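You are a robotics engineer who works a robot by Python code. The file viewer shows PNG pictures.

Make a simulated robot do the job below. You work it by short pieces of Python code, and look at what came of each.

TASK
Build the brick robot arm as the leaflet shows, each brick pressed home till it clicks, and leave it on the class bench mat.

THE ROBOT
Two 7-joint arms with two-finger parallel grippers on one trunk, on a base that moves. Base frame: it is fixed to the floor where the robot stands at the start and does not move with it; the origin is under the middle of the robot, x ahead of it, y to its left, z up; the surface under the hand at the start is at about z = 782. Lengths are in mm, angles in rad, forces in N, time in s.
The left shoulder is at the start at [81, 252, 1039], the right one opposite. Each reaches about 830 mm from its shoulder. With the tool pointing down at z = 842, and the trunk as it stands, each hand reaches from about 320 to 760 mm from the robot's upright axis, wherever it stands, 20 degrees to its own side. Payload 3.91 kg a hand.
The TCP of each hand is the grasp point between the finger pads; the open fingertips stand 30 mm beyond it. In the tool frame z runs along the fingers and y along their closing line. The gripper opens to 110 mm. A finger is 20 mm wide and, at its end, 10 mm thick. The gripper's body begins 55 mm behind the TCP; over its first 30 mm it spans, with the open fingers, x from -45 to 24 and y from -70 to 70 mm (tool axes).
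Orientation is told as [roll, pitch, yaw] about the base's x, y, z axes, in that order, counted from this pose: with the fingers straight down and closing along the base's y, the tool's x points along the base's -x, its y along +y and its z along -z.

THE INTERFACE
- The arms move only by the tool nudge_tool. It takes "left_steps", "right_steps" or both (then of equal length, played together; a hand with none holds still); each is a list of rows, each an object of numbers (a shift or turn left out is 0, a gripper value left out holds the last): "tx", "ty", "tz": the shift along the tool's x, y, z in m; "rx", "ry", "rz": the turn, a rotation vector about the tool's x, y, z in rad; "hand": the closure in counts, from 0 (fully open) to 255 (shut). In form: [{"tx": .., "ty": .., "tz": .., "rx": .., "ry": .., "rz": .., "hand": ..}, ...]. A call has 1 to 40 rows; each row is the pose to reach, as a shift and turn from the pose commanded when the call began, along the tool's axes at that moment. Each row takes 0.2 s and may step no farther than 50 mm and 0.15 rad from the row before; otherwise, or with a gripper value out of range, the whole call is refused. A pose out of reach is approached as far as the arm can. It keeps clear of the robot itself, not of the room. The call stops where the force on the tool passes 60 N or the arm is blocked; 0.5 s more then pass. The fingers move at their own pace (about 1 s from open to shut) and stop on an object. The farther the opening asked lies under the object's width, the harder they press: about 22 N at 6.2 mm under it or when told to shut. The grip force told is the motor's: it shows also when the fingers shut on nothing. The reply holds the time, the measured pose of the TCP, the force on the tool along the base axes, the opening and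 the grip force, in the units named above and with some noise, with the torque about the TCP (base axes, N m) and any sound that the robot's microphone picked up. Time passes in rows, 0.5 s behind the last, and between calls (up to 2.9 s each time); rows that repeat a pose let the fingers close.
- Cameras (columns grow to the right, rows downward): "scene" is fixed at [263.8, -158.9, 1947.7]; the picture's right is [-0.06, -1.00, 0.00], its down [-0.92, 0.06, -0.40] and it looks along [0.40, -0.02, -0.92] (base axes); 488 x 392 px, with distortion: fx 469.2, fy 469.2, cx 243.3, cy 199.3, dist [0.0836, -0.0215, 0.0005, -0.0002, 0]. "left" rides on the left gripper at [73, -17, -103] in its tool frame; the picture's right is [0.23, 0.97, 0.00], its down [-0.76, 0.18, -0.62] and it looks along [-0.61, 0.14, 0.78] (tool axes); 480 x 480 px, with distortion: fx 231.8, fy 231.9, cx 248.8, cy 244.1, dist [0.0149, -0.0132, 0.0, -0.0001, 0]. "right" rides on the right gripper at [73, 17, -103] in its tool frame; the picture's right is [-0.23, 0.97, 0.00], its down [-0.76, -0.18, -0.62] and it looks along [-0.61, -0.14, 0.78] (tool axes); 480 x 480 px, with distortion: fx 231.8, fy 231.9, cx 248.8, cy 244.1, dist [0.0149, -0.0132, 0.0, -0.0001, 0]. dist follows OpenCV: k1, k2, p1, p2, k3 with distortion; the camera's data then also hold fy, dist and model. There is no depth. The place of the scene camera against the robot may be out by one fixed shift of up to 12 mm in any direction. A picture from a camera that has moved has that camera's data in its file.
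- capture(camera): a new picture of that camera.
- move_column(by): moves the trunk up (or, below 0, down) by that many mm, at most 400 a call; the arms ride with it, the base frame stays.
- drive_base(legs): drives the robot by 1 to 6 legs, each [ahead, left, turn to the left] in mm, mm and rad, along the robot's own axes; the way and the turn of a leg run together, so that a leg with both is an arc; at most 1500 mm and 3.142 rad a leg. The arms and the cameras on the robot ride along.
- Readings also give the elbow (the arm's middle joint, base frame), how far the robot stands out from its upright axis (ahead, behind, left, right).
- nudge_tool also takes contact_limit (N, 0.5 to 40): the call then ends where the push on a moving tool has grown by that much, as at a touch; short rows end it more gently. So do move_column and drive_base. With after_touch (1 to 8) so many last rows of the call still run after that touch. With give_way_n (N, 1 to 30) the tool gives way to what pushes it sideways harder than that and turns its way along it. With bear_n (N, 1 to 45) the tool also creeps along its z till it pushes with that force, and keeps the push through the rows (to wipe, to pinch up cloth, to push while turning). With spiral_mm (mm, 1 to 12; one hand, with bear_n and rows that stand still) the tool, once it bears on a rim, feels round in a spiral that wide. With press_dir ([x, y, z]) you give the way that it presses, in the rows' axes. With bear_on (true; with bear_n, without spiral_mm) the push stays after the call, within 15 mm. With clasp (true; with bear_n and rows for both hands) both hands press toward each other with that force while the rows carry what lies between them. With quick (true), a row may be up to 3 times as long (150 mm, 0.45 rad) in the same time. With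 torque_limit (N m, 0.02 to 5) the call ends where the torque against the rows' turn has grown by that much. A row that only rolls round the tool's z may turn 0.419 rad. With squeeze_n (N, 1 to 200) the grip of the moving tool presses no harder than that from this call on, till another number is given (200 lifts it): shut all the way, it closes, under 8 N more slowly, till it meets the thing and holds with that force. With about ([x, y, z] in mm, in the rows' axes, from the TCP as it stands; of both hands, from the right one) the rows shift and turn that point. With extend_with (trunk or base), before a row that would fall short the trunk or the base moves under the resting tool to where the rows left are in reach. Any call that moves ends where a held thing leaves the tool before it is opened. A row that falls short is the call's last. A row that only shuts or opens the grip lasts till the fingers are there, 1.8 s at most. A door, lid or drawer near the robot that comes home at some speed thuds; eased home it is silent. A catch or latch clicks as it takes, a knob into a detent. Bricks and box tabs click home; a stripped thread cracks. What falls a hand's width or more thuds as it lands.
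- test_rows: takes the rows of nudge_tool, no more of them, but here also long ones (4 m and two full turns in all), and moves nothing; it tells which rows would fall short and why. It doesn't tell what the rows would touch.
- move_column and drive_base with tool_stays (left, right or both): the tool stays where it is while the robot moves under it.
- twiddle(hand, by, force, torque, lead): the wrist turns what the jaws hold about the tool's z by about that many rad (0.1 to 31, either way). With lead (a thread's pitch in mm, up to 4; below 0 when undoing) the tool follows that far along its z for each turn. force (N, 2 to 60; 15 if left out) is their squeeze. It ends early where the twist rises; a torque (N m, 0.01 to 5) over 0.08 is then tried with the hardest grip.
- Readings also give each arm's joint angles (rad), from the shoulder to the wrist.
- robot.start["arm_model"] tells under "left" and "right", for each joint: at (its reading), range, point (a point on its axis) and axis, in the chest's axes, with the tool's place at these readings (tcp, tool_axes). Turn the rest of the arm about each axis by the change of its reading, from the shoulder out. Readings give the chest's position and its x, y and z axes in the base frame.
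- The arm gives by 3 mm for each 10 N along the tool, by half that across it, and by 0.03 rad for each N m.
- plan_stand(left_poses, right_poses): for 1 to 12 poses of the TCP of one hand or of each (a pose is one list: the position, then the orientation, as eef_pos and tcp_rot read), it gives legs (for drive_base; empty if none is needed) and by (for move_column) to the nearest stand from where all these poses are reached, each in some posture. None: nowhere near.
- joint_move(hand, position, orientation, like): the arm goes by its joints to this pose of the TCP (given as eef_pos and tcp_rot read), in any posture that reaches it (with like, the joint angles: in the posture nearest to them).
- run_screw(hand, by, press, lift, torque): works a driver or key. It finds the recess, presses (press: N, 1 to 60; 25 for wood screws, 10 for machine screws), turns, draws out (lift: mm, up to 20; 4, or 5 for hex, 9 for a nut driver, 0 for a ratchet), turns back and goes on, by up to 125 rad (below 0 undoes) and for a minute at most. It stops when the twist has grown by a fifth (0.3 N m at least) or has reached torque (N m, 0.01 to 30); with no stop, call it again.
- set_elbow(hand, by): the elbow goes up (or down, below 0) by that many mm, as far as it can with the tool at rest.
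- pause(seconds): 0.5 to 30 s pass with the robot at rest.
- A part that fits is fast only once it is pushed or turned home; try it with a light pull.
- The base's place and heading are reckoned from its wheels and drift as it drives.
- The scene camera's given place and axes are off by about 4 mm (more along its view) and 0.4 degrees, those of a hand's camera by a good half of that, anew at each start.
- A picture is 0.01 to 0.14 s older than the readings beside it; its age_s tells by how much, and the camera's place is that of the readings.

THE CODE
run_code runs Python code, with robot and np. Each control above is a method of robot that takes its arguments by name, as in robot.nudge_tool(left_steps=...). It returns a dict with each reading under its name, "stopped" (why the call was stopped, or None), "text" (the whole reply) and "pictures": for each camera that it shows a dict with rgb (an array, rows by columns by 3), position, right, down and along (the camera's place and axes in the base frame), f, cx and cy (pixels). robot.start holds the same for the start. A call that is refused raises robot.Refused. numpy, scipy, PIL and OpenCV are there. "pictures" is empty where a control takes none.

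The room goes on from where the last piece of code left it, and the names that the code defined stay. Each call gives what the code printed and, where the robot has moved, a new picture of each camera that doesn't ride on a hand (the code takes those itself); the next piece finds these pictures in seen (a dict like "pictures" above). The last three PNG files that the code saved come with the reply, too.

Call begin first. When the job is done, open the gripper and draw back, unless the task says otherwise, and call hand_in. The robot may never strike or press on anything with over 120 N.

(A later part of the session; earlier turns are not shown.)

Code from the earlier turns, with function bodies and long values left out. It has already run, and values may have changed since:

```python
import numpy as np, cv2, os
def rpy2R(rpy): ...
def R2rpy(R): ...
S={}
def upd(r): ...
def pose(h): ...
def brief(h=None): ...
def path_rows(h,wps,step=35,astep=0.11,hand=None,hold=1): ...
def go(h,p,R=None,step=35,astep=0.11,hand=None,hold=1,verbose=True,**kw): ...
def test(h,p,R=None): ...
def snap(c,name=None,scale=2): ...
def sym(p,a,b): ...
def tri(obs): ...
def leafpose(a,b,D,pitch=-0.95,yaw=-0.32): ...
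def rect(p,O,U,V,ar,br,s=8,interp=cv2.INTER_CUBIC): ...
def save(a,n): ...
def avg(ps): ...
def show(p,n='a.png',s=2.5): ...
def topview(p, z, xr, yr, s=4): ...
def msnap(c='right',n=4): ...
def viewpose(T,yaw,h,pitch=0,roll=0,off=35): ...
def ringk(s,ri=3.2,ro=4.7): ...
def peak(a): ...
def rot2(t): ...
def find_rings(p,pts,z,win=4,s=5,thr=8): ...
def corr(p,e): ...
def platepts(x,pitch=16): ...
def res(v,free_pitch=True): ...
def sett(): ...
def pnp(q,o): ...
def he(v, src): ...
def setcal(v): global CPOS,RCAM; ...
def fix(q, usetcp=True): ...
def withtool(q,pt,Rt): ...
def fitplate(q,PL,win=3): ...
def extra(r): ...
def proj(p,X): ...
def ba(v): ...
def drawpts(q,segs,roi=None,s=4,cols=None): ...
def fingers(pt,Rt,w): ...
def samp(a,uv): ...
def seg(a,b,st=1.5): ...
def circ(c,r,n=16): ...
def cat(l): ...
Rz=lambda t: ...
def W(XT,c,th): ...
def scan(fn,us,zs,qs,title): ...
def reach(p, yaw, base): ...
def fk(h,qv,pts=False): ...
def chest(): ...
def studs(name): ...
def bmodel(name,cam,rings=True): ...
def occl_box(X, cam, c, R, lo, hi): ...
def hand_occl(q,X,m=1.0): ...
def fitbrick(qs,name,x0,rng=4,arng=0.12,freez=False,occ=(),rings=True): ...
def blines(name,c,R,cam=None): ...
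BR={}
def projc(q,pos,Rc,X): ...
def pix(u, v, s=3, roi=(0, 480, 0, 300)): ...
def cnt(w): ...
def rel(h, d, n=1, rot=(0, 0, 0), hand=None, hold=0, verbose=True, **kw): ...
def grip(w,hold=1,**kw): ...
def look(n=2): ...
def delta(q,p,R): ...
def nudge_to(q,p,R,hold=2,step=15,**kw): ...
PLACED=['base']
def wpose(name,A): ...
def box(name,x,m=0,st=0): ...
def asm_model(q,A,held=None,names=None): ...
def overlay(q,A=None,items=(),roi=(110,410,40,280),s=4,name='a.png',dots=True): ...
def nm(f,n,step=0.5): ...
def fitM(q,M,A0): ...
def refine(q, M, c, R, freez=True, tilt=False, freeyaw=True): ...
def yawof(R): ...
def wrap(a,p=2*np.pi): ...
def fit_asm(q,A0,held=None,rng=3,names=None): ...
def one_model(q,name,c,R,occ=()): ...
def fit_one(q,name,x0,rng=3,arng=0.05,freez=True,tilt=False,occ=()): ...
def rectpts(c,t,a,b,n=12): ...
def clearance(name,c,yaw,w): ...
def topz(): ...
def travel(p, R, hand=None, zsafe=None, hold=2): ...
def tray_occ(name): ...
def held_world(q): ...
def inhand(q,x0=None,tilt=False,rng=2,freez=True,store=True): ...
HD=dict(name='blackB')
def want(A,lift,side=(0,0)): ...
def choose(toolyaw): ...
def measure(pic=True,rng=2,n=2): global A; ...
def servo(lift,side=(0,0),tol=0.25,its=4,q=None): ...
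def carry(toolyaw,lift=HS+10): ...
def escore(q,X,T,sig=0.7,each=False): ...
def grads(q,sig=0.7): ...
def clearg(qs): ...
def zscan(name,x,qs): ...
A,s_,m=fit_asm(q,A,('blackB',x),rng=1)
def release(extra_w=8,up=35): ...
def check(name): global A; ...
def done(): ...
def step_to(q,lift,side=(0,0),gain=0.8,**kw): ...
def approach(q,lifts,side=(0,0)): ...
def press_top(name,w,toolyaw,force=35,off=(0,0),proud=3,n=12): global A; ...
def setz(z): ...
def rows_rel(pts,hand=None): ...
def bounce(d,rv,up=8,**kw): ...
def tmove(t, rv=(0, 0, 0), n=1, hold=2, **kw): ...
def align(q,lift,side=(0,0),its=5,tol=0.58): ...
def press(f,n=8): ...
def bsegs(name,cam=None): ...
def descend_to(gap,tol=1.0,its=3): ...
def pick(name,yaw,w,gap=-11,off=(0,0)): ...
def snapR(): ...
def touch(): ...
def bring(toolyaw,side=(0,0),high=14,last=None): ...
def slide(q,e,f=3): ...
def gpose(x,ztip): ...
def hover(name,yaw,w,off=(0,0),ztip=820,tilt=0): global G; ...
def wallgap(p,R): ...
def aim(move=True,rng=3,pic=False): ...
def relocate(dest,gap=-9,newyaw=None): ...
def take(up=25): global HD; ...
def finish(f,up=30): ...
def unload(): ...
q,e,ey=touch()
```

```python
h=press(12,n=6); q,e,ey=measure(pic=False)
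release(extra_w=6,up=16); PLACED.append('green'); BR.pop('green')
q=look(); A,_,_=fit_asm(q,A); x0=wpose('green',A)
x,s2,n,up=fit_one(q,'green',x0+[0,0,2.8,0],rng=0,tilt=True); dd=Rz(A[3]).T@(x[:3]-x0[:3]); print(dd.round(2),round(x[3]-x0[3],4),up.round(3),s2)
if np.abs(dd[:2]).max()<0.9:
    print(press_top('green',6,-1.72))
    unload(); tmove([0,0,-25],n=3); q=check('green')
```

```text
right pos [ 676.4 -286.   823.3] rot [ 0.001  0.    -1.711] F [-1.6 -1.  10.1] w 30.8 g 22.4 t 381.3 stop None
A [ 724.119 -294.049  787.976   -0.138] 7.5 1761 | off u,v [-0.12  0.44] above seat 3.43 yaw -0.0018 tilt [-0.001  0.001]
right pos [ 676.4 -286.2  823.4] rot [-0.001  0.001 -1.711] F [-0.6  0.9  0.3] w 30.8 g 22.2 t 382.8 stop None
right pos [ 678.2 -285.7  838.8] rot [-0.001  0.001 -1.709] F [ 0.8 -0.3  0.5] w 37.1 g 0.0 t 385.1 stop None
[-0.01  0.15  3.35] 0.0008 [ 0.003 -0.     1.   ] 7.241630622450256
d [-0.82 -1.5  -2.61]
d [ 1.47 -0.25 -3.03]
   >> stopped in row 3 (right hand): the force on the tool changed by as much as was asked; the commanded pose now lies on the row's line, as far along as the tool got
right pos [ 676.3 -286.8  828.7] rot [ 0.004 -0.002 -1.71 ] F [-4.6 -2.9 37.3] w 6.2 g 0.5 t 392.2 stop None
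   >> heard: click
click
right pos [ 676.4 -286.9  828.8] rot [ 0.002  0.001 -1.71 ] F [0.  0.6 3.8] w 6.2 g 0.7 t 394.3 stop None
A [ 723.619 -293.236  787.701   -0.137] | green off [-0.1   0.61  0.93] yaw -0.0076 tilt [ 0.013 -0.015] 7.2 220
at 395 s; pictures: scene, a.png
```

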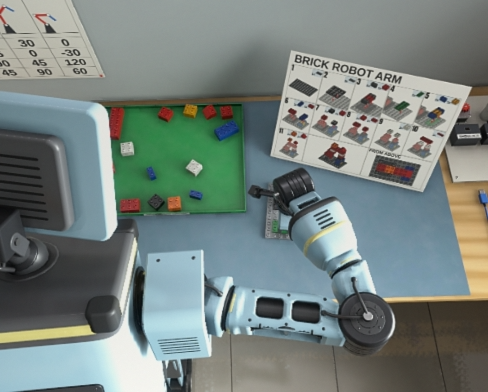

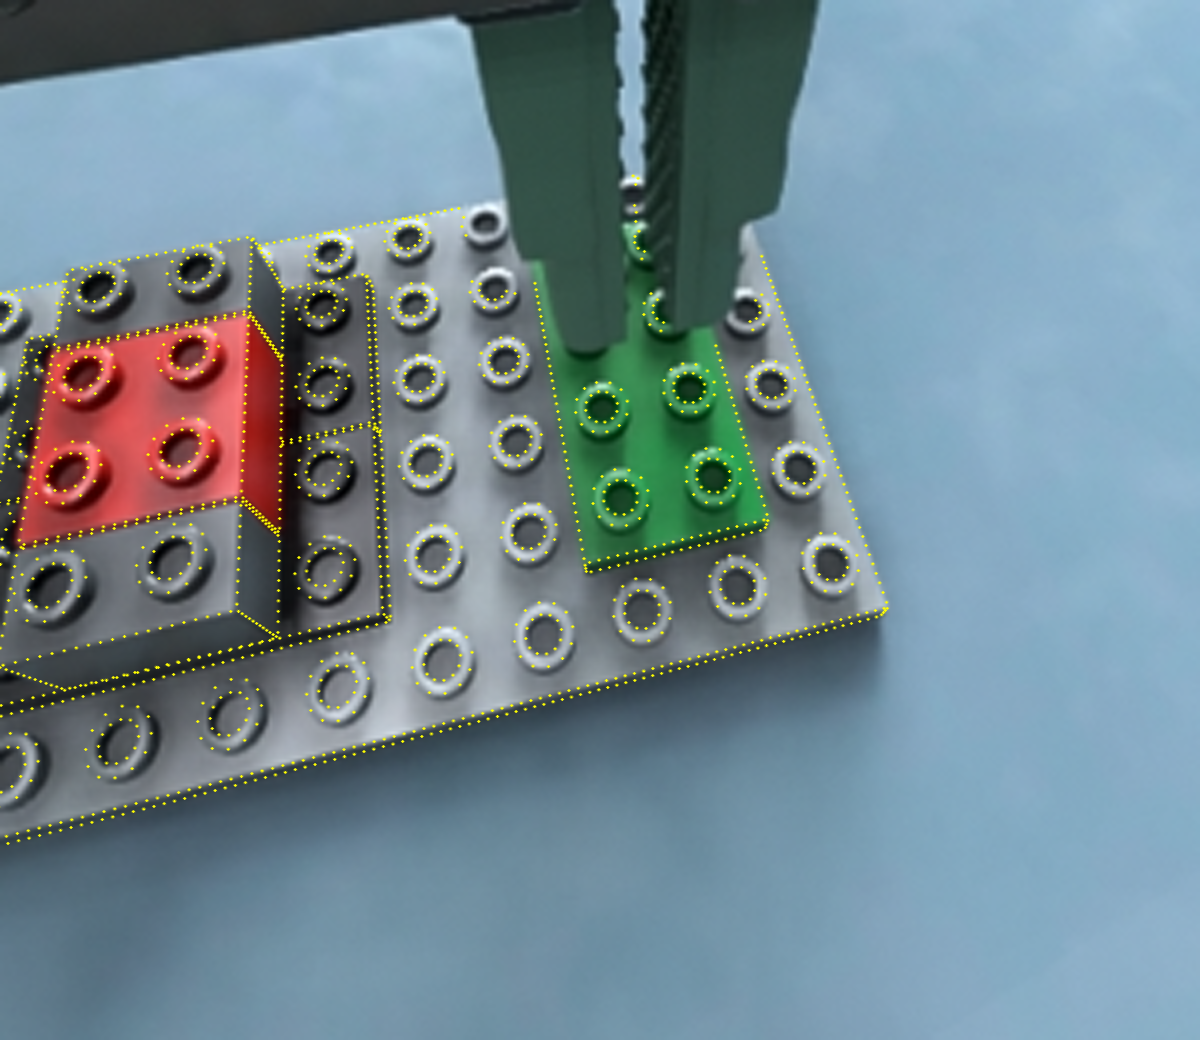

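```python
q=pick('blueB',-0.34,40)
overlay(q,None,[('blueB',np.r_[held_world(q)[0],yawof(held_world(q)[1])])],roi=(150,350,90,270),s=4,name='b.png')
q=bring(-1.72)
q,e,ey=touch()
```

```text
wall gap 247.3
right pos [783.  -57.9 848.2] rot [-0.002  0.002 -0.344] F [ 0.9 -0.4 -0.4] w 40.0 g 0.1 t 399.5 stop None
blueB [781.39 -58.41 803.8    1.21] 6.5 174 delta [-1.5 -1. ] [ 0.002 -0.003 -0.014] gap 14.8 [(12.1, 'orange'), (30.6, 'wall')]
blueB [781.86 -58.87 803.8    1.22] 6.5 174 delta [ 1.  -0.1] [ 0.002 -0.002  0.006] gap 8.4 [(12.5, 'orange'), (28.3, 'wall')]
blueB [781.62 -57.38 803.8    1.21] 5.7 174 delta [-1.5  0.3] [ 0.002 -0.002 -0.007] gap -10.8 [(12.6, 'orange'), (30.7, 'wall')]
blueB [781.43 -58.21 803.8    1.21] 5.4 174 delta [ 1.5 -1. ] [-0.    -0.002  0.002] gap -9.8 [(10.7, 'orange'), (27.3, 'wall')]
blueB [781.01 -57.85 803.8    1.22] 5.6 174 delta [-0.   0.4] [ 0.    -0.002  0.006] gap -11.0 [(12.1, 'orange'), (28.4, 'wall')]
right pos [781.7 -58.6 822.6] rot [-0.002  0.002 -0.358] F [0.4 0.4 0.1] w 30.5 g 22.3 t 405.1 stop None
in hand [ 0.13  0.34 18.99] yaw 1.5799 score 5.07 119 
in hand [ 0.56  0.47 18.26] yaw 1.5808 score 5.1 117 
right pos [781.9 -59.3 847. ] rot [-0.002  0.002 -0.358] F [-0.1  0.7  0.1] w 30.5 g 22.3 t 406.4 stop None
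in hand [-0.28  0.31 19.37] yaw 1.5828 score 5.51 128 ('tilt', array([-0.014, -0.009, -1.   ]))
in hand [-0.05  0.36 19.13] yaw 1.5789 score 5.48 128 
in hand [ 0.11  0.42 18.88] yaw 1.579 score 5.48 128 
right pos [ 672.  -310.7  848.4] rot [ 0.001  0.001 -1.705] F [-0.1 -0.2 -0.2] w 30.5 g 22.1 t 410.3 stop None
A [ 722.405 -293.131  787.609   -0.138] 7.6 2267 | off u,v [ 0.55 -0.23] above seat 15.79 yaw 0.0041 tilt [-0.    -0.001]
in hand [ 0.2   0.15 18.88] yaw 1.5706 score 7.17 110 
   move [0. 0. 9.] [0. 0. 0.]
A [ 724.018 -293.881  788.121   -0.138] 7.4 2141 | off u,v [-0.58  0.74] above seat 5.51 yaw 0.0041 tilt [-0.    -0.001]
   move [-1.  1. -1.] [0. 0. 0.]
A [ 723.64  -293.006  787.949   -0.137] 7.6 2193 | off u,v [ 0.43 -0.19] above seat 6.57 yaw 0.004 tilt [-0.    -0.001]
   >> stopped in row 5 (right hand): the force on the tool changed by as much as was asked; the commanded pose now lies on the row's line, as far along as the tool got
right pos [ 672.8 -310.6  835.4] rot [ 0.001  0.001 -1.705] F [-1.2 -0.3  2.2] w 30.5 g 22.3 t 414.5 stop None
A [ 723.641 -293.844  787.113   -0.137] 7.5 2159 | off u,v [-0.14  0.63] above seat 3.64 yaw 0.0029 tilt [-0.    -0.001]
at 415 s; pictures: scene, b.png, a.png
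```

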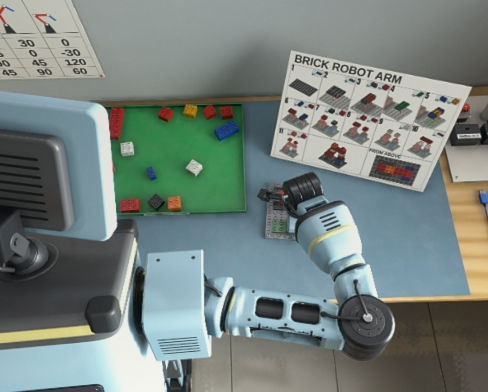

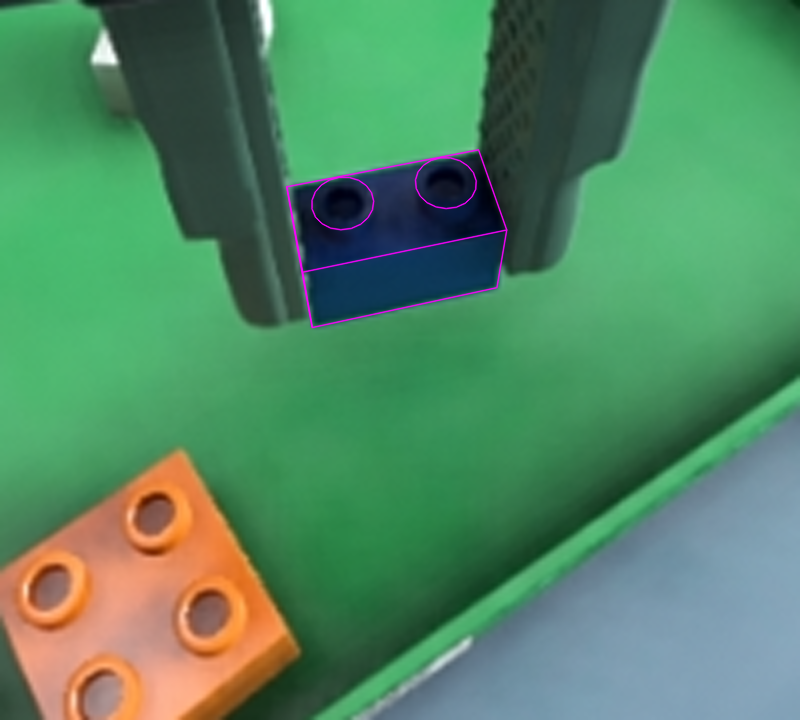

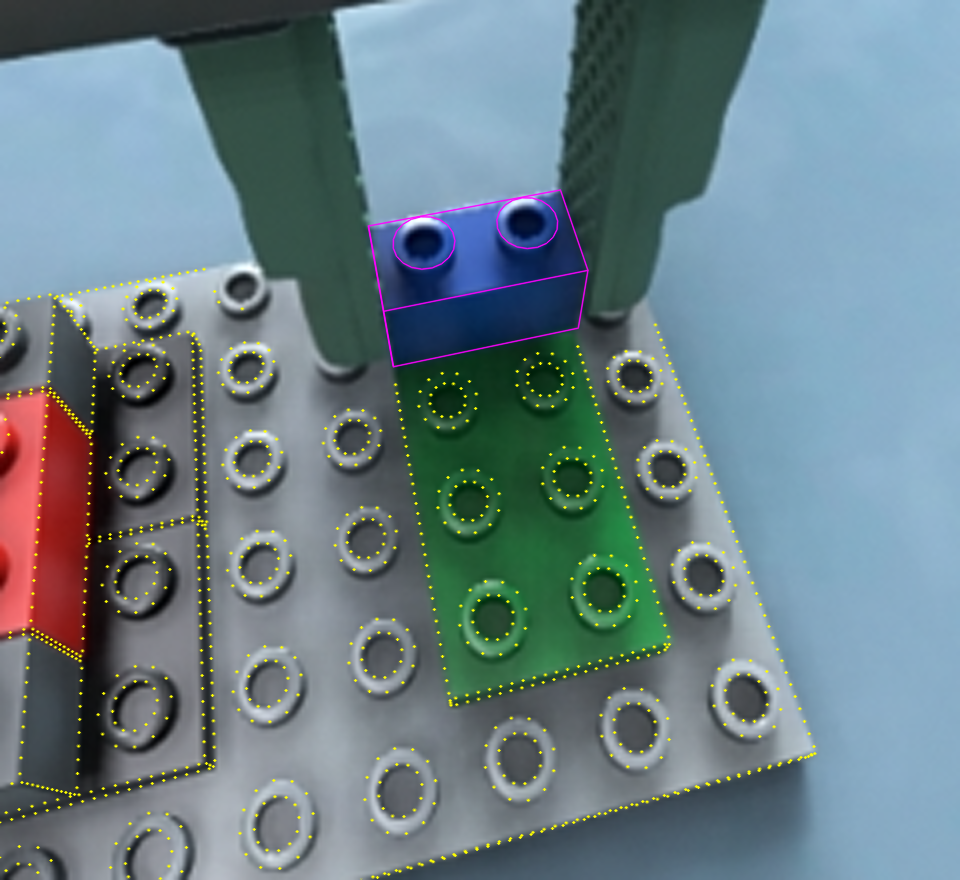

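```python
h,q,e=finish(18)
if h:
    q=hover('yellow',-0.31,38,tilt=0.4,off=(0,0)); overlay(q,None,[('yellow',BR['yellow']),('slope',BR['slope'])],roi=(120,380,90,300),s=4,name='b.png')
```

```text
>> heard: click
right pos [ 673.2 -310.1  832.5] rot [ 0.003  0.001 -1.705] F [-2.4 -1.8 17.6] w 30.5 g 21.8 t 416.3 stop None
A [ 723.734 -293.025  787.561   -0.138] 7.5 2107 | off u,v [-0.14  0.6 ] above seat 0.68 yaw 0.0033 tilt [-0.003 -0.001]
right pos [ 673.3 -310.1  832.5] rot [ 0.001  0.001 -1.705] F [-0.1  0.1  3.6] w 30.5 g 22.3 t 418.4 stop None
right pos [ 671.9 -309.7  862.7] rot [ 0.002  0.001 -1.712] F [-0.8 -0.2  0.4] w 36.6 g 0.1 t 420.7 stop None
A [ 724.185 -293.423  787.303   -0.138] | blueB off [0.   0.24 0.19] yaw 0.0027 tilt [-0.001 -0.014] 7.0 152
wall gap 20.1
right pos [967.2 -46.8 870.8] rot [-0.004 -0.4   -0.306] F [-0.1  0.8 -0.5] w 37.6 g 0.1 t 424.6 stop None
right pos [1037.1  -43.6  845.4] rot [-0.003 -0.403 -0.305] F [-0.3  0.1  0.6] w 37.6 g 0.2 t 426.6 stop None
yellow [1047.03  -48.07  803.8    -0.3 ] 7.1 252 delta [-1.  -1.1] [0.004 0.003 0.004] gap 14.3 [(1.9, 'wall'), (5.6, 'slope')]
at 427 s; pictures: scene, a.png, b.png
```

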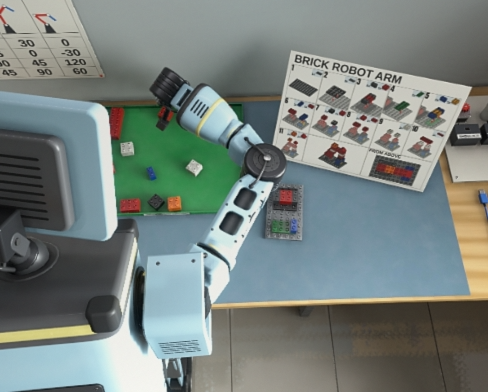

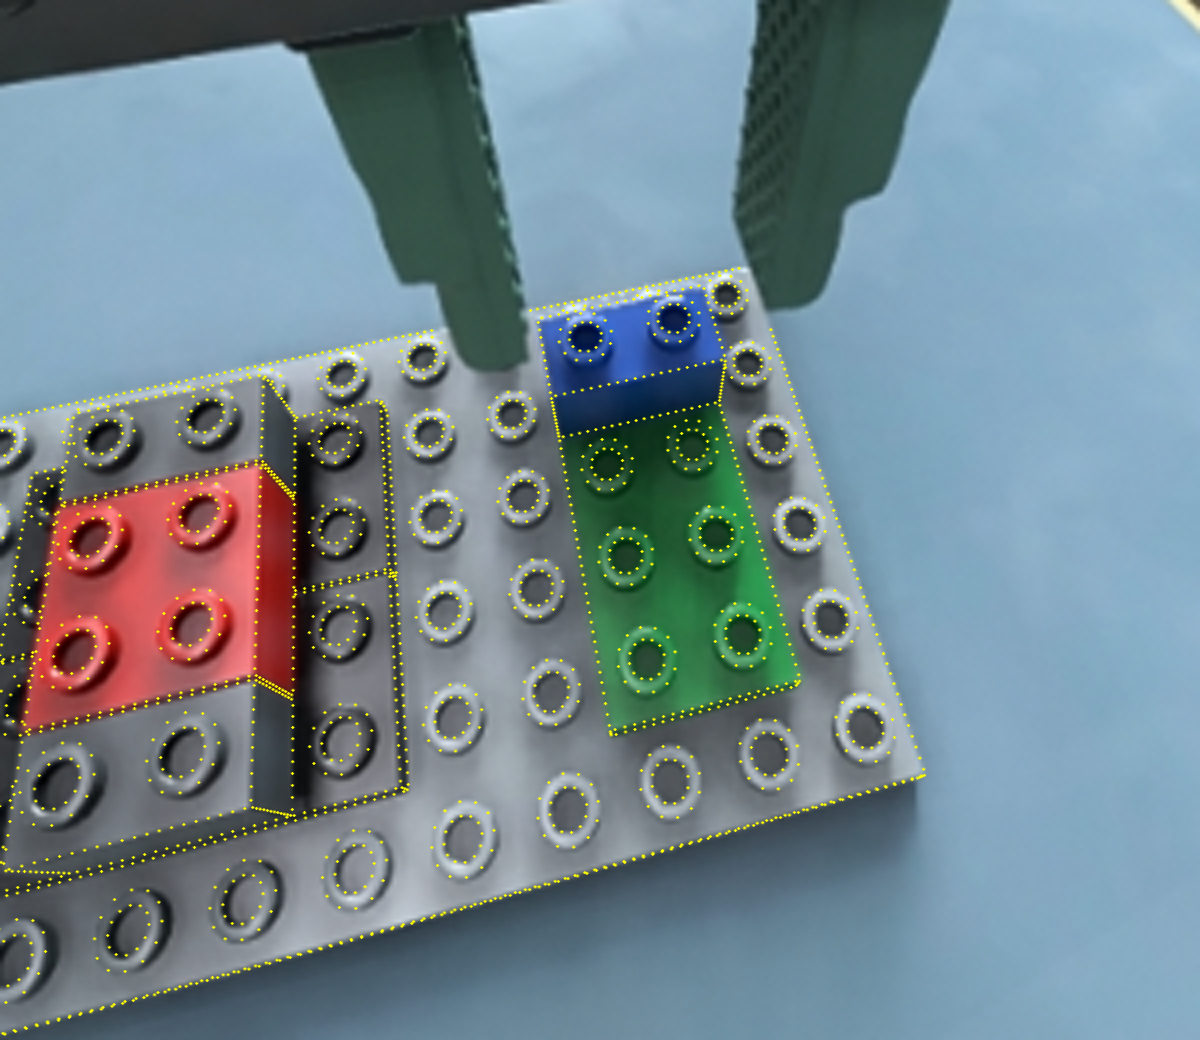

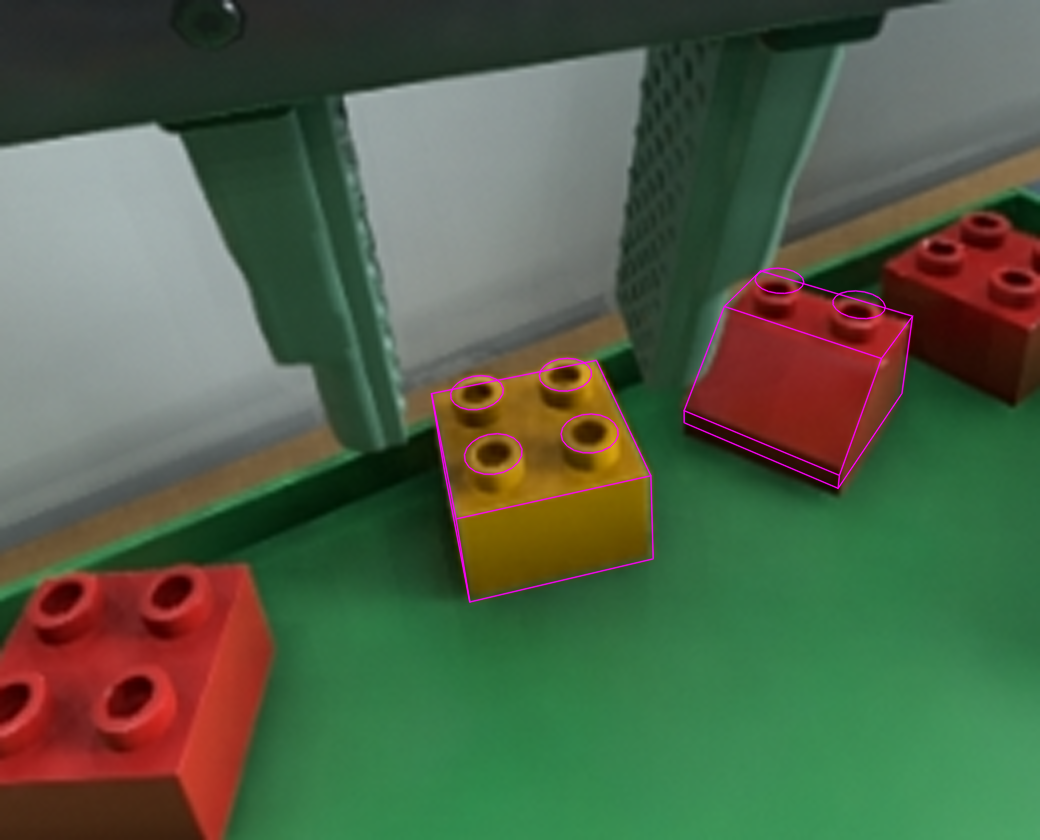

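```python
q=relocate((945,-10))
q=pick('yellow',-0.3,41)
q=bring(-1.72,side=(0,1.5),high=29,last=(0,0.3))
q,e,ey=touch()
```

```text
yellow [1047.73  -48.93  803.8    -0.3 ] 6.7 252 delta [-0.4 -0.2] [0.004 0.003 0.006] gap 9.3 [(1.8, 'wall'), (3.9, 'slope')]
yellow [1047.28  -47.65  803.8    -0.3 ] 6.1 252 delta [-0.9  0.2] [0.004 0.004 0.012] gap -10.6 [(1.6, 'wall'), (4.6, 'slope')]
yellow [1048.53  -49.03  803.8    -0.31] 6.4 252 delta [ 0.5 -0.4] [ 0.005  0.004 -0.006] gap -8.3 [(1.9, 'wall'), (4.0, 'slope')]
right pos [1037.   -44.8  823.3] rot [-0.004 -0.405 -0.298] F [-0.5 -1.3 -0.5] w 30.5 g 22.5 t 431.4 stop None
right pos [932.8  -7.3 822.6] rot [-0.004 -0.405 -0.298] F [0.3 0.  0.9] w 30.5 g 22.6 t 437.9 stop stopped in row 11 (right hand): the force on the tool changed by as much as was asked; the commanded pose now lies on the row's line, as far along as the tool got
   >> stopped in row 11 (right hand): the force on the tool changed by as much as was asked; the commanded pose now lies on the row's line, as far along as the tool got
yellow [943.97 -10.18 803.8   -0.29] 7.6 252 delta [ 0.8 -1.7] [0.003 0.004 0.006] gap 23.0 [(44.0, 'whiteB'), (58.3, 'redB')]
wall gap 88.9
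right pos [947.  -11.7 849.9] rot [ 0.001  0.002 -0.297] F [ 0.2 -0.5  0. ] w 40.4 g 0.1 t 442.5 stop None
yellow [945.49 -10.25 803.8   -0.3 ] 7.5 220 delta [-0.2  1.7] [-0.001 -0.002 -0.002] gap 16.7 [(44.1, 'whiteB'), (55.6, 'redB')]
yellow [945.24 -10.37 803.8   -0.29] 6.5 252 delta [ 0.6 -0.8] [-0.    -0.002  0.007] gap 7.7 [(43.9, 'whiteB'), (56.6, 'redB')]
yellow [944.77 -10.16 803.8   -0.29] 6.5 220 delta [-0.1  1.3] [-0.    -0.002 -0.001] gap -12.0 [(43.6, 'whiteB'), (56.6, 'redB')]
yellow [944.1   -9.76 803.8   -0.29] 6.5 220 delta [-0.2  0.3] [-0.001 -0.003 -0.004] gap -12.0 [(43.5, 'whiteB'), (57.2, 'redB')]
right pos [944.8  -9.3 821.9] rot [ 0.     0.002 -0.288] F [ 0.4 -0.7  0.1] w 30.5 g 21.8 t 447.5 stop None
in hand [-0.65  0.15 18.12] yaw 0.0007 score 6.32 192 
in hand [-0.73  0.13 18.26] yaw 0.0006 score 6.32 192 
right pos [944.4 -10.7 846.4] rot [ 0.     0.004 -0.288] F [-0.5 -0.2 -0.8] w 30.5 g 22.2 t 448.8 stop None
in hand [-0.46  0.2  17.91] yaw 0.0033 score 6.61 193 ('tilt', array([ 0.019,  0.003, -1.   ]))
in hand [-0.38  0.27 17.82] yaw 0.0074 score 6.58 193 
in hand [-0.53  0.22 18.09] yaw 0.0066 score 6.58 193 
right pos [ 677.1 -283.6  860.9] rot [ 0.003 -0.005 -1.712] F [ 0.  -0.3  0.1] w 30.5 g 22.2 t 453.1 stop None
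A [ 724.387 -293.431  787.583   -0.138] 7.5 1999 | off u,v [-0.76  2.12] above seat 29.65 yaw -0.0033 tilt [-0.003  0.005]
in hand [ 1.77  0.93 18.08] yaw 0.0042 score 7.78 203 
   move [0. 1. 3.] [0. 0. 0.]
A [ 723.382 -293.413  786.925   -0.137] 7.3 1987 | off u,v [1.01 2.16] above seat 27.24 yaw -0.0037 tilt [-0.002  0.004]
   move [-1. -1.  0.] [0. 0. 0.]
A [ 723.02  -292.334  787.976   -0.137] 7.3 1999 | off u,v [0.02 1.08] above seat 27.28 yaw -0.0039 tilt [-0.002  0.005]
   move [ 0.  0. 16.] [0. 0. 0.]
A [ 724.185 -292.686  787.038   -0.138] 7.2 1972 | off u,v [-0.33  1.97] above seat 11.32 yaw -0.0034 tilt [-0.002  0.004]
   move [-2.  0.  4.] [0. 0. 0.]
A [ 723.131 -293.184  787.729   -0.138] 7.3 1963 | off u,v [-0.25  0.24] above seat 7.99 yaw -0.0027 tilt [-0.005  0.003]
   >> stopped in row 3 (right hand): the force on the tool changed by as much as was asked; the commanded pose now lies on the row's line, as far along as the tool got
right pos [ 675.7 -285.8  839.6] rot [ 0.003 -0.007 -1.712] F [-0.6 -0.1  3.1] w 30.5 g 22.1 t 458.8 stop None
A [ 723.456 -293.348  788.034   -0.139] 7.2 1987 | off u,v [-0.1   0.33] above seat 7.86 yaw -0.0025 tilt [-0.002  0.006]
at 459 s; pictures: scene, b.png, a.png
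```

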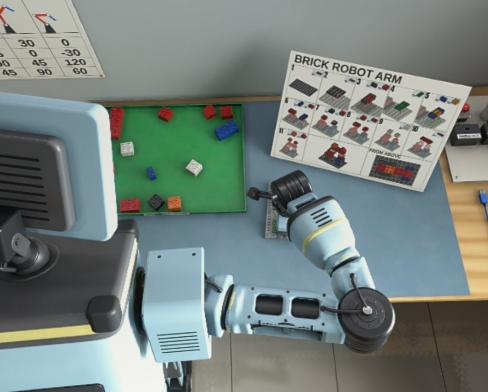

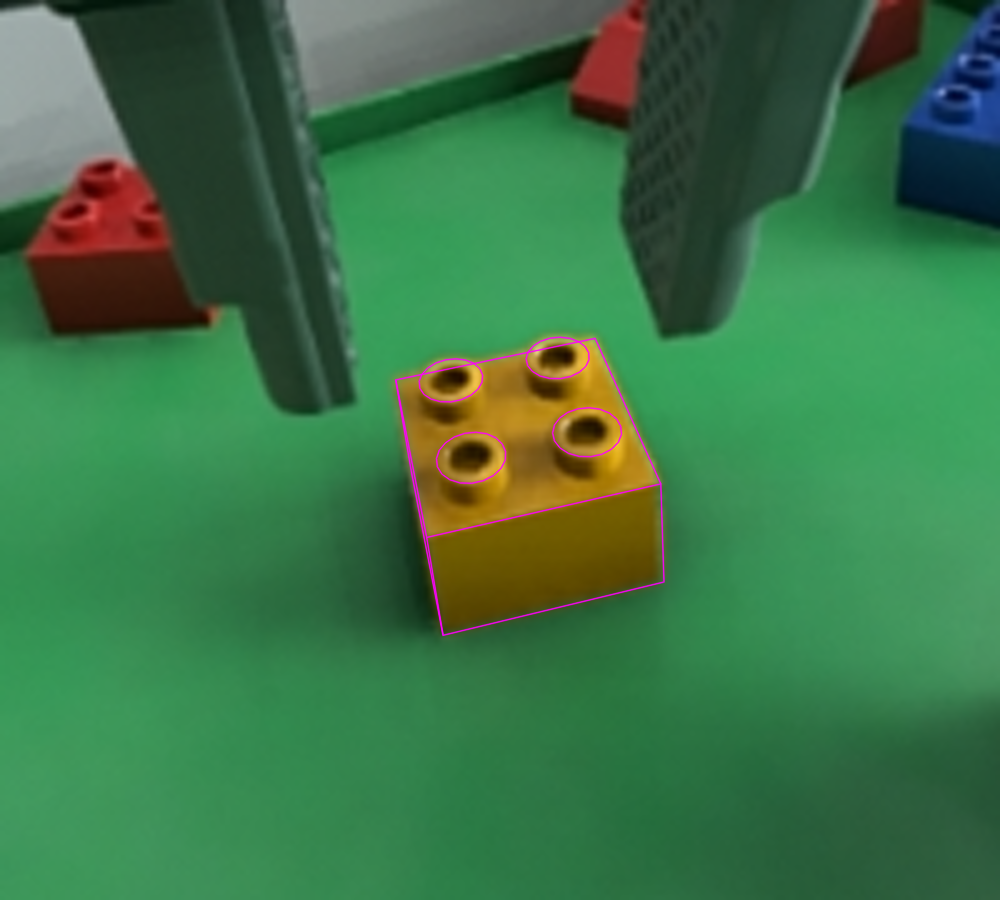

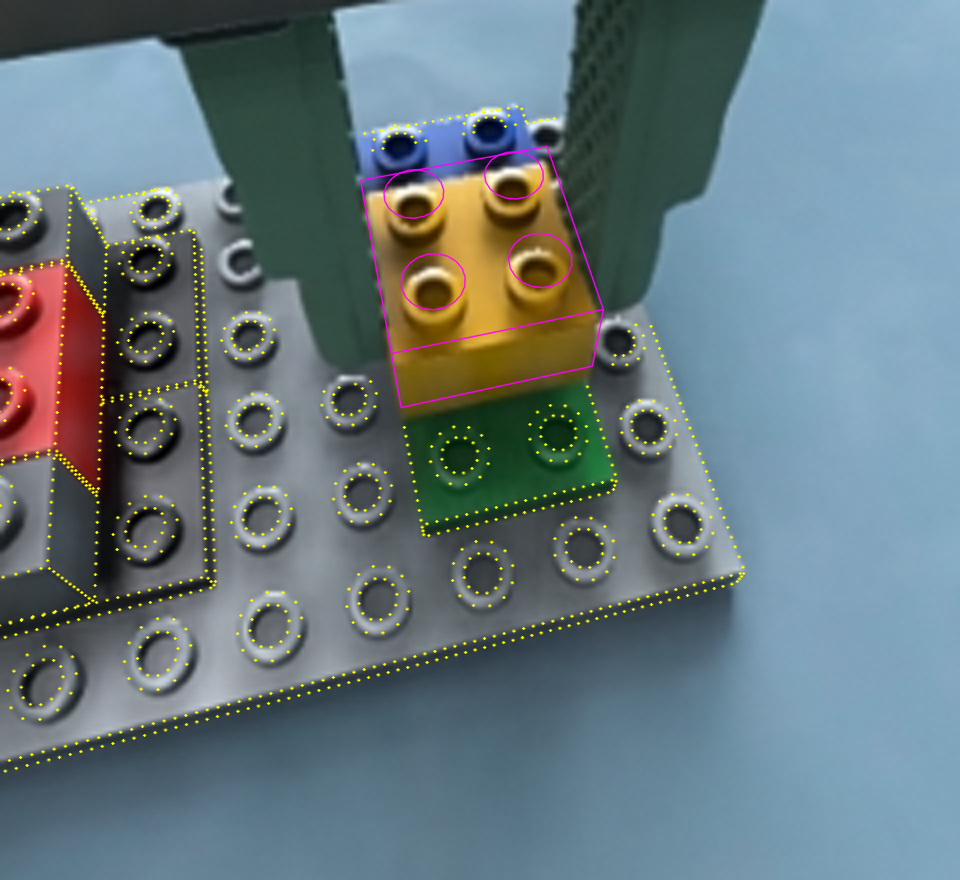

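```python
def slipcheck(q,store=True):
    pt,Rt=q['tool']; name=HD['name']; c,R=held_world(q)
    M=one_model(q,name,c,R); zs=np.arange(-3,9,0.1)
    f=[escore(q,M[0]@R.T+c+z*Rt[:,2],M[1]@R.T) for z in zs]; dz=zs[int(np.argmax(f))]
    print('slip along the fingers',round(dz,2),'score',round(max(f)/len(M[0]),2))
    if store and abs(dz)>0.35: HD['c']=HD['c']+[0,0,dz]
    return dz
q=look(3); slipcheck(q); inhand(q,store=False,tilt=True,rng=0); q,e,ey=measure()
```

```text
slip along the fingers 4.0 score 8.13
in hand [-0.74  0.29 22.43] yaw 0.0 score 8.27 188 ('tilt', array([-0.012,  0.004, -1.   ]))
A [ 723.454 -293.344  788.039   -0.139] 7.1 2002 | off u,v [-0.09  0.3 ] above seat 3.85 yaw -0.0024 tilt [-0.002  0.006]
at 459 s; pictures: a.png
```

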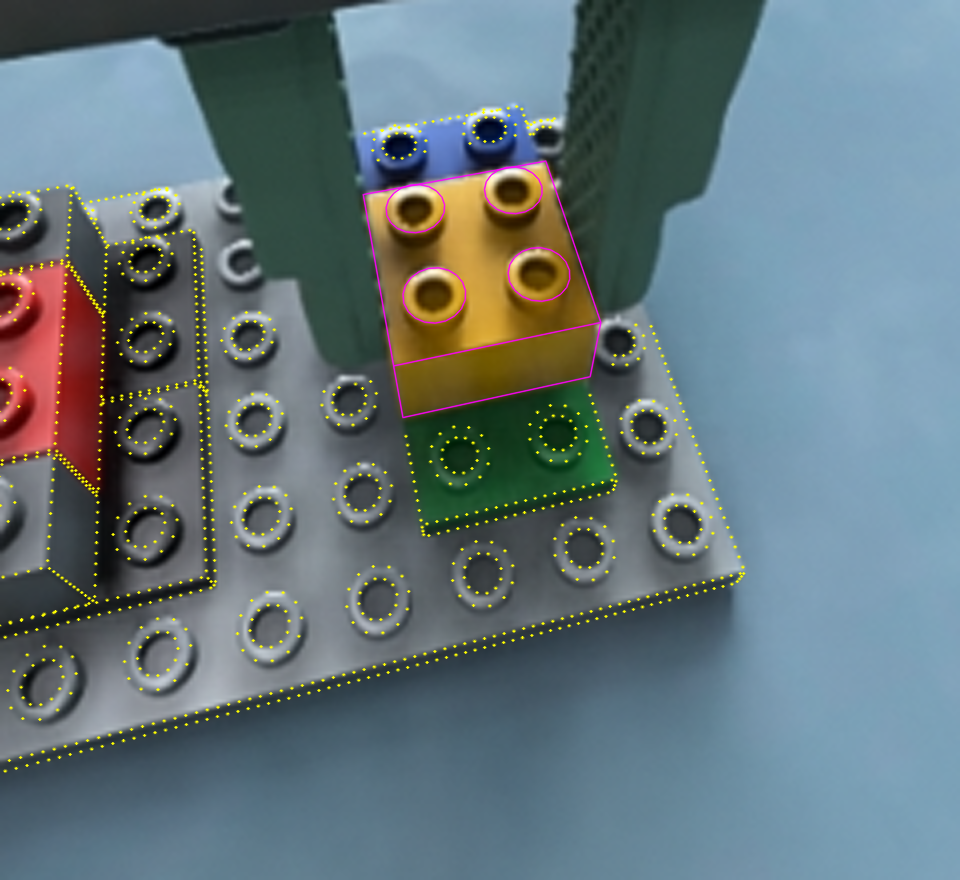

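```python
h,q,e=finish(24)
def bring(toolyaw,side=(0,0),high=18,last=None):
    snapR(); choose(toolyaw)
    p,R=want(A,high,side); travel(p,R,hold=3,slow=True)
    slipcheck(look(3)); q,e,ey=measure(rng=4,pic=False)
    inhand(q,store=False,rng=1)
    if high>22:
        q=align(q,27,side,tol=0.7); q=align(q,11,side,tol=0.9,its=1)
    else: q=align(q,11,side,tol=0.9,its=1)
    q=align(q,7,last if last is not None else (0,0))
    if abs(slipcheck(q))>0.35: q=align(q,7,last if last is not None else (0,0))
    return q
def travel(p,R,hand=None,zsafe=None,hold=2,slow=False):
    p0,Ra=pose('right'); p=np.array(p,float)
    zs=zsafe or max(875,topz()+30+15+30)
    near=lambda x: np.hypot(*(x[:2]-A[:2]))<190
    if zsafe is None and not(near(p0) or near(p)): zs=875
    zs=max(zs,p[2])
    y0=R2rpy(Ra)[2]; y1=R2rpy(R)[2]
    y0=y0-2*np.pi*(y0>1.2); y1=y1-2*np.pi*(y1>1.2)
    wps=[]
    if p0[2]<zs-2: wps.append((np.r_[p0[:2],zs],Ra))
    z0=max(zs,p0[2])
    if abs(y1-y0)>2.5: wps.append((np.r_[(p0[:2]+p[:2])/2,(z0+zs)/2],rpy2R([0,0,(y0+y1)/2])))
    wps.append((np.r_[p[:2],zs],R))
    if p[2]<zs-1: wps.append((np.r_[p[:2],zs],R)); wps.append((p,R))
    for st in ((17,20,23,26,30,35) if slow else (30,35)):
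        rows=path_rows('right',wps,step=st,astep=min(0.135,st/230),hand=hand,hold=hold)
        if len(rows)<=40: break
    assert len(rows)<=40,len(rows)
    t=robot.test_rows(right_steps=rows)['text']
    assert 'every row' in t,t
    r=upd(robot.nudge_tool(right_steps=rows)); extra(r); brief('right'); return r
```

```text
>> heard: click
right pos [ 676.5 -284.6  835.6] rot [ 0.006 -0.007 -1.713] F [-2.9 -1.4 21.8] w 30.5 g 22.1 t 460.6 stop None
A [ 724.197 -292.444  787.563   -0.139] 7.5 1994 | off u,v [-0.11  0.48] above seat 0.75 yaw -0.003 tilt [-0.006  0.008]
right pos [ 676.5 -284.7  835.6] rot [ 0.006 -0.006 -1.713] F [-0.6 -0.2  3.2] w 30.5 g 22.3 t 462.7 stop None
right pos [ 677.1 -286.3  865.3] rot [ 0.006 -0.006 -1.713] F [ 0.4 -0.8  0.3] w 36.8 g 0.1 t 465.2 stop None
A [ 724.687 -293.617  787.629   -0.139] | yellow off [-0.05 -0.16 -0.23] yaw -0.0043 tilt [ 0.007 -0.007] 8.6 220
at 465 s; pictures: scene, a.png
```

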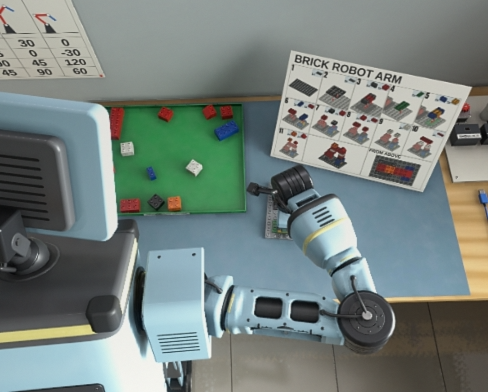

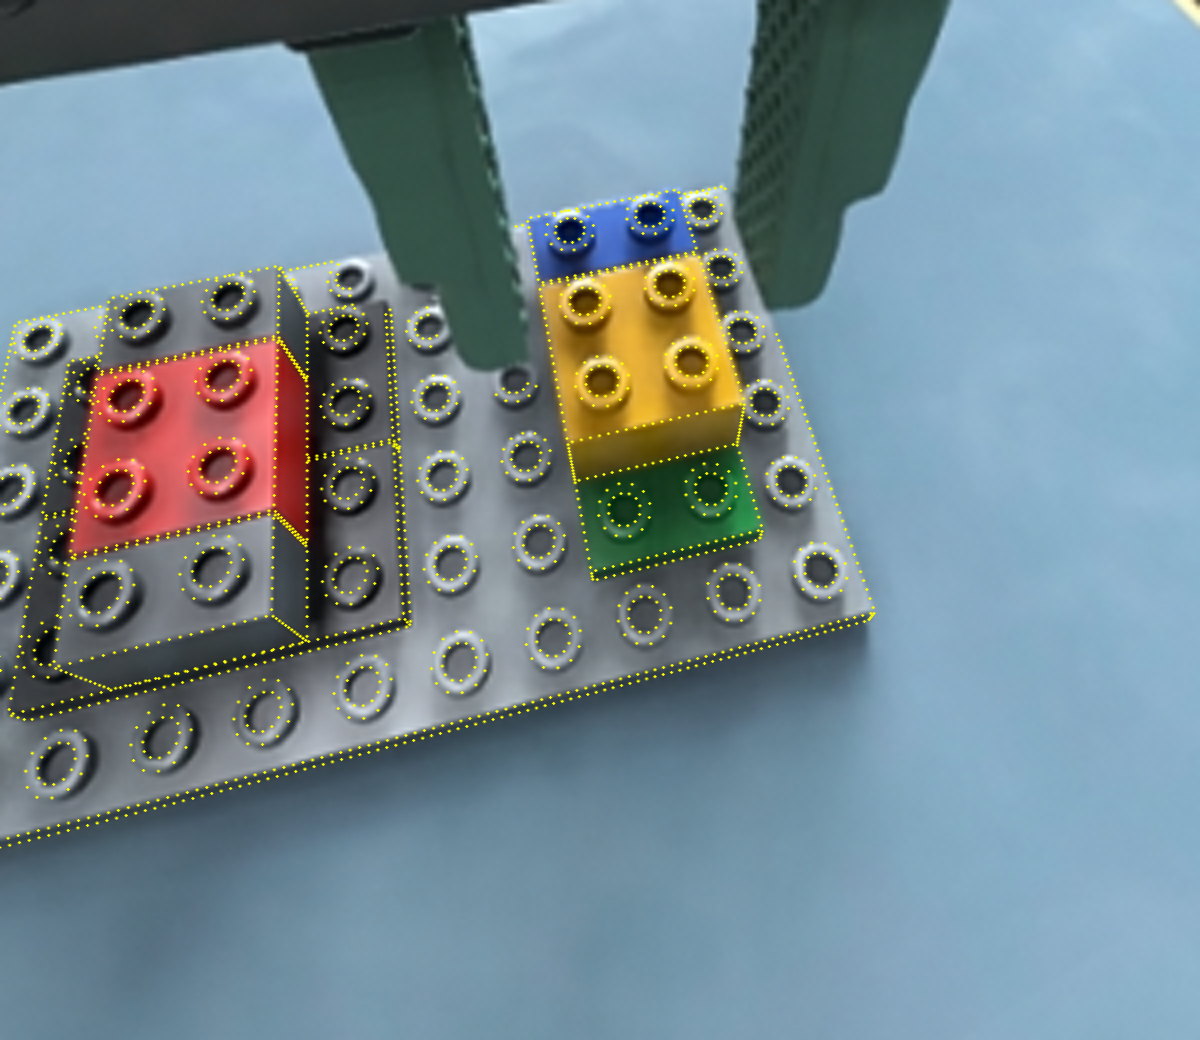

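```python
ZF=784.0
q=pick('blueA',-1.2,41,off=(-4.3,0),gap=-12)
assert HD['c'][0]<-2.8
q=bring(-1.72,side=(0,1.5),high=30,last=(0,0.1))
q,e,ey=touch()
```

```text
wall gap 164.9
right pos [850.5  67.1 847.7] rot [ 0.     0.006 -1.201] F [ 0.2 -0.2  0.2] w 40.7 g 0.0 t 469.7 stop None
blueA [854.5   61.48 803.2    0.36] 6.3 152 delta [ 3.  -1.8] [-0.006 -0.002 -0.012] gap 14.7 [(32.1, 'black22'), (47.6, 'red23B')]
blueA [853.61  61.23 803.2    0.36] 6.0 152 delta [0.7 0.3] [-0.005 -0.002 -0.002] gap 10.9 [(32.6, 'black22'), (49.9, 'red23B')]
blueA [853.72  60.98 803.2    0.36] 6.0 174 delta [-0.2  0.3] [-0.003 -0.002  0.002] gap 7.9 [(33.5, 'black22'), (50.5, 'whiteA')]
blueA [854.65  61.01 803.2    0.36] 5.5 174 delta [-0.9 -0.4] [-0.005 -0.002  0.003] gap -11.5 [(35.3, 'black22'), (48.7, 'whiteA')]
right pos [854.2  65.3 821.8] rot [-0.001  0.004 -1.21 ] F [0.9 0.7 0. ] w 30.8 g 22.0 t 474.5 stop None
in hand [-4.4   0.08 18.46] yaw 1.5654 score 5.04 112 
in hand [-3.87  0.18 17.64] yaw 1.5672 score 5.05 112 
right pos [854.   64.8 846.5] rot [ 0.001  0.004 -1.21 ] F [ 0.1 -0.1 -0.3] w 30.8 g 21.8 t 475.8 stop None
in hand [-3.79  0.26 17.56] yaw 1.5845 score 6.1 130 ('tilt', array([-0.011, -0.018, -1.   ]))
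in hand [-3.47  0.24 17.07] yaw 1.5646 score 6.08 130 
in hand [-4.04  0.13 18.02] yaw 1.57 score 6.45 111 
right pos [ 680.6 -260.2  860.6] rot [ 0.    -0.005 -1.708] F [-0.9  0.3  0.8] w 30.8 g 22.1 t 482.1 stop None
slip along the fingers -0.1 score 7.28
A [ 723.896 -293.526  787.616   -0.137] 7.5 1962 | off u,v [-0.19 -0.84] above seat 30.15 yaw 0.0003 tilt [0.001 0.005]
in hand [-4.09  0.25 17.93] yaw 1.5837 score 7.32 117 
   move [2. 0. 3.] [0. 0. 0.]
A [ 723.642 -293.692  787.195   -0.138] 7.6 1964 | off u,v [0.8 2. ] above seat 27.76 yaw 0.0008 tilt [-0.     0.006]
   move [ 0. -1.  0.] [0. 0. 0.]
A [ 723.464 -293.645  786.904   -0.139] 7.4 1943 | off u,v [-1.16  1.75] above seat 27.71 yaw 0.0003 tilt [0.    0.006]
   move [0. 1. 0.] [0. 0. 0.]
A [ 723.66  -292.907  787.195   -0.138] 7.4 1928 | off u,v [0.39 1.92] above seat 27.62 yaw 0.0009 tilt [-0.     0.005]
   move [ 0.  0. 17.] [0. 0. 0.]
A [ 724.677 -292.66   787.394   -0.138] 7.6 1683 | off u,v [1.43 2.61] above seat 9.38 yaw 0.0004 tilt [0.001 0.006]
   move [-3. -1.  2.] [0. 0. 0.]
A [ 723.332 -293.238  787.913   -0.135] 7.4 1693 | off u,v [ 0.48 -0.31] above seat 8.38 yaw -0.0027 tilt [-0.     0.004]
   move [0. 0. 1.] [0. 0. 0.]
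A [ 723.722 -293.214  787.041   -0.135] 7.4 1682 | off u,v [ 0.34 -0.2 ] above seat 6.97 yaw -0.0028 tilt [-0.     0.005]
slip along the fingers -0.2 score 7.22
   >> stopped in row 6 (right hand): the force on the tool changed by as much as was asked; the commanded pose now lies on the row's line, as far along as the tool got
right pos [ 680.  -258.8  835.3] rot [ 0.002 -0.007 -1.709] F [-0.7 -0.3  2.1] w 30.8 g 21.9 t 489.7 stop None
A [ 723.144 -294.479  787.694   -0.135] 7.3 1597 | off u,v [0.63 1.75] above seat 4.02 yaw -0.0035 tilt [-0.001  0.007]
at 490 s; pictures: scene, a.png
```

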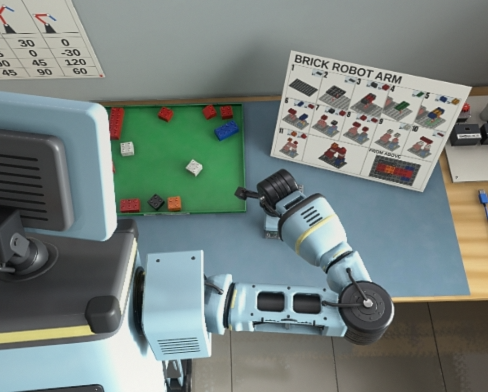

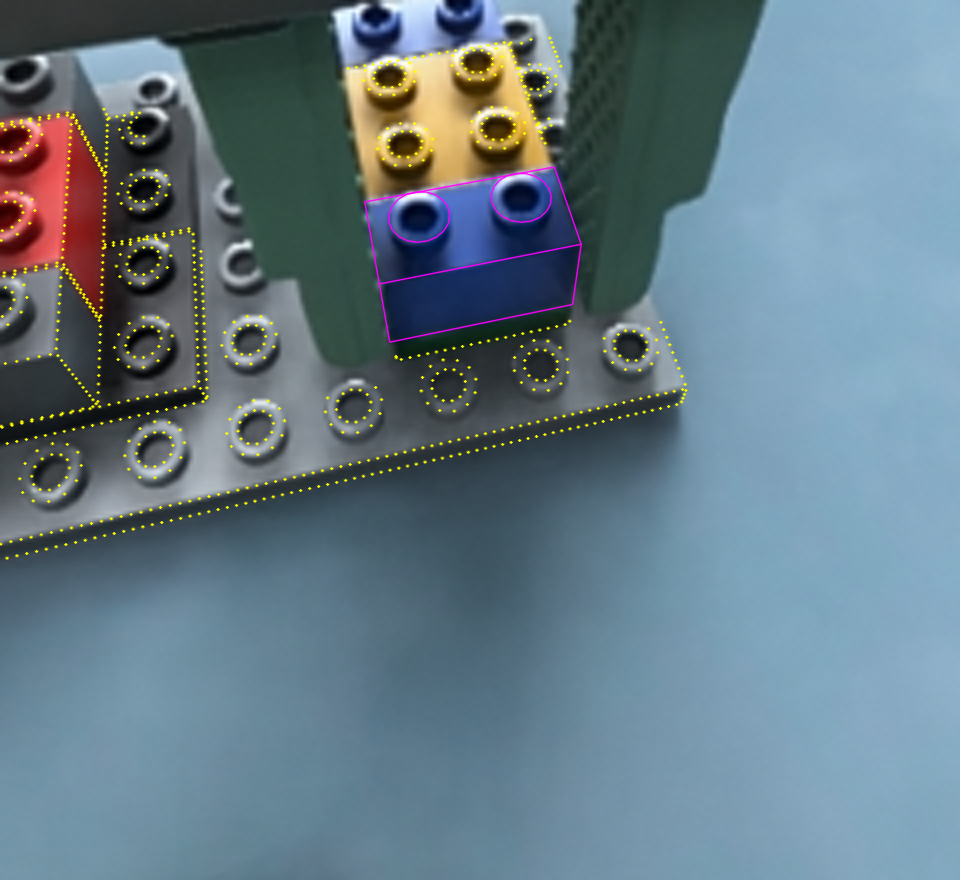

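```python
def seated_like(q,e):
    Rt=q['tool'][1]; t=Rt.T@(Rz(A[3])@np.r_[e[:2],0])
    s_=t[0]-0.58*(e[2]-3.1); l=t[1]-0.13*(e[2]-3.1)
    print('   toward camera',round(s_,2),'across',round(l,2),'lift',round(e[2],2))
    return abs(s_)<0.45 and abs(l)<0.45 and e[2]<4.4
def settle(q,e,its=3):
    for i in range(its):
        if seated_like(q,e): return True,q,e
        q,e,ey=slide(q,e)
    return seated_like(q,e),q,e
ok,q,e=settle(q,e)
```

```text
toward camera 1.22 across 0.51 lift 4.02
   slide [-1.75 -0.7   0.  ]
right pos [ 679.8 -259.9  833.8] rot [ 0.    -0.003 -1.71 ] F [0.7 1.2 2. ] w 30.8 g 22.0 t 490.9 stop None
A [ 723.681 -292.901  786.985   -0.137] 7.4 1602 | off u,v [-0.03  0.03] above seat 3.24 yaw -0.0021 tilt [0.    0.003]
   toward camera -0.05 across -0.05 lift 3.24
at 491 s; pictures: scene, a.png
```

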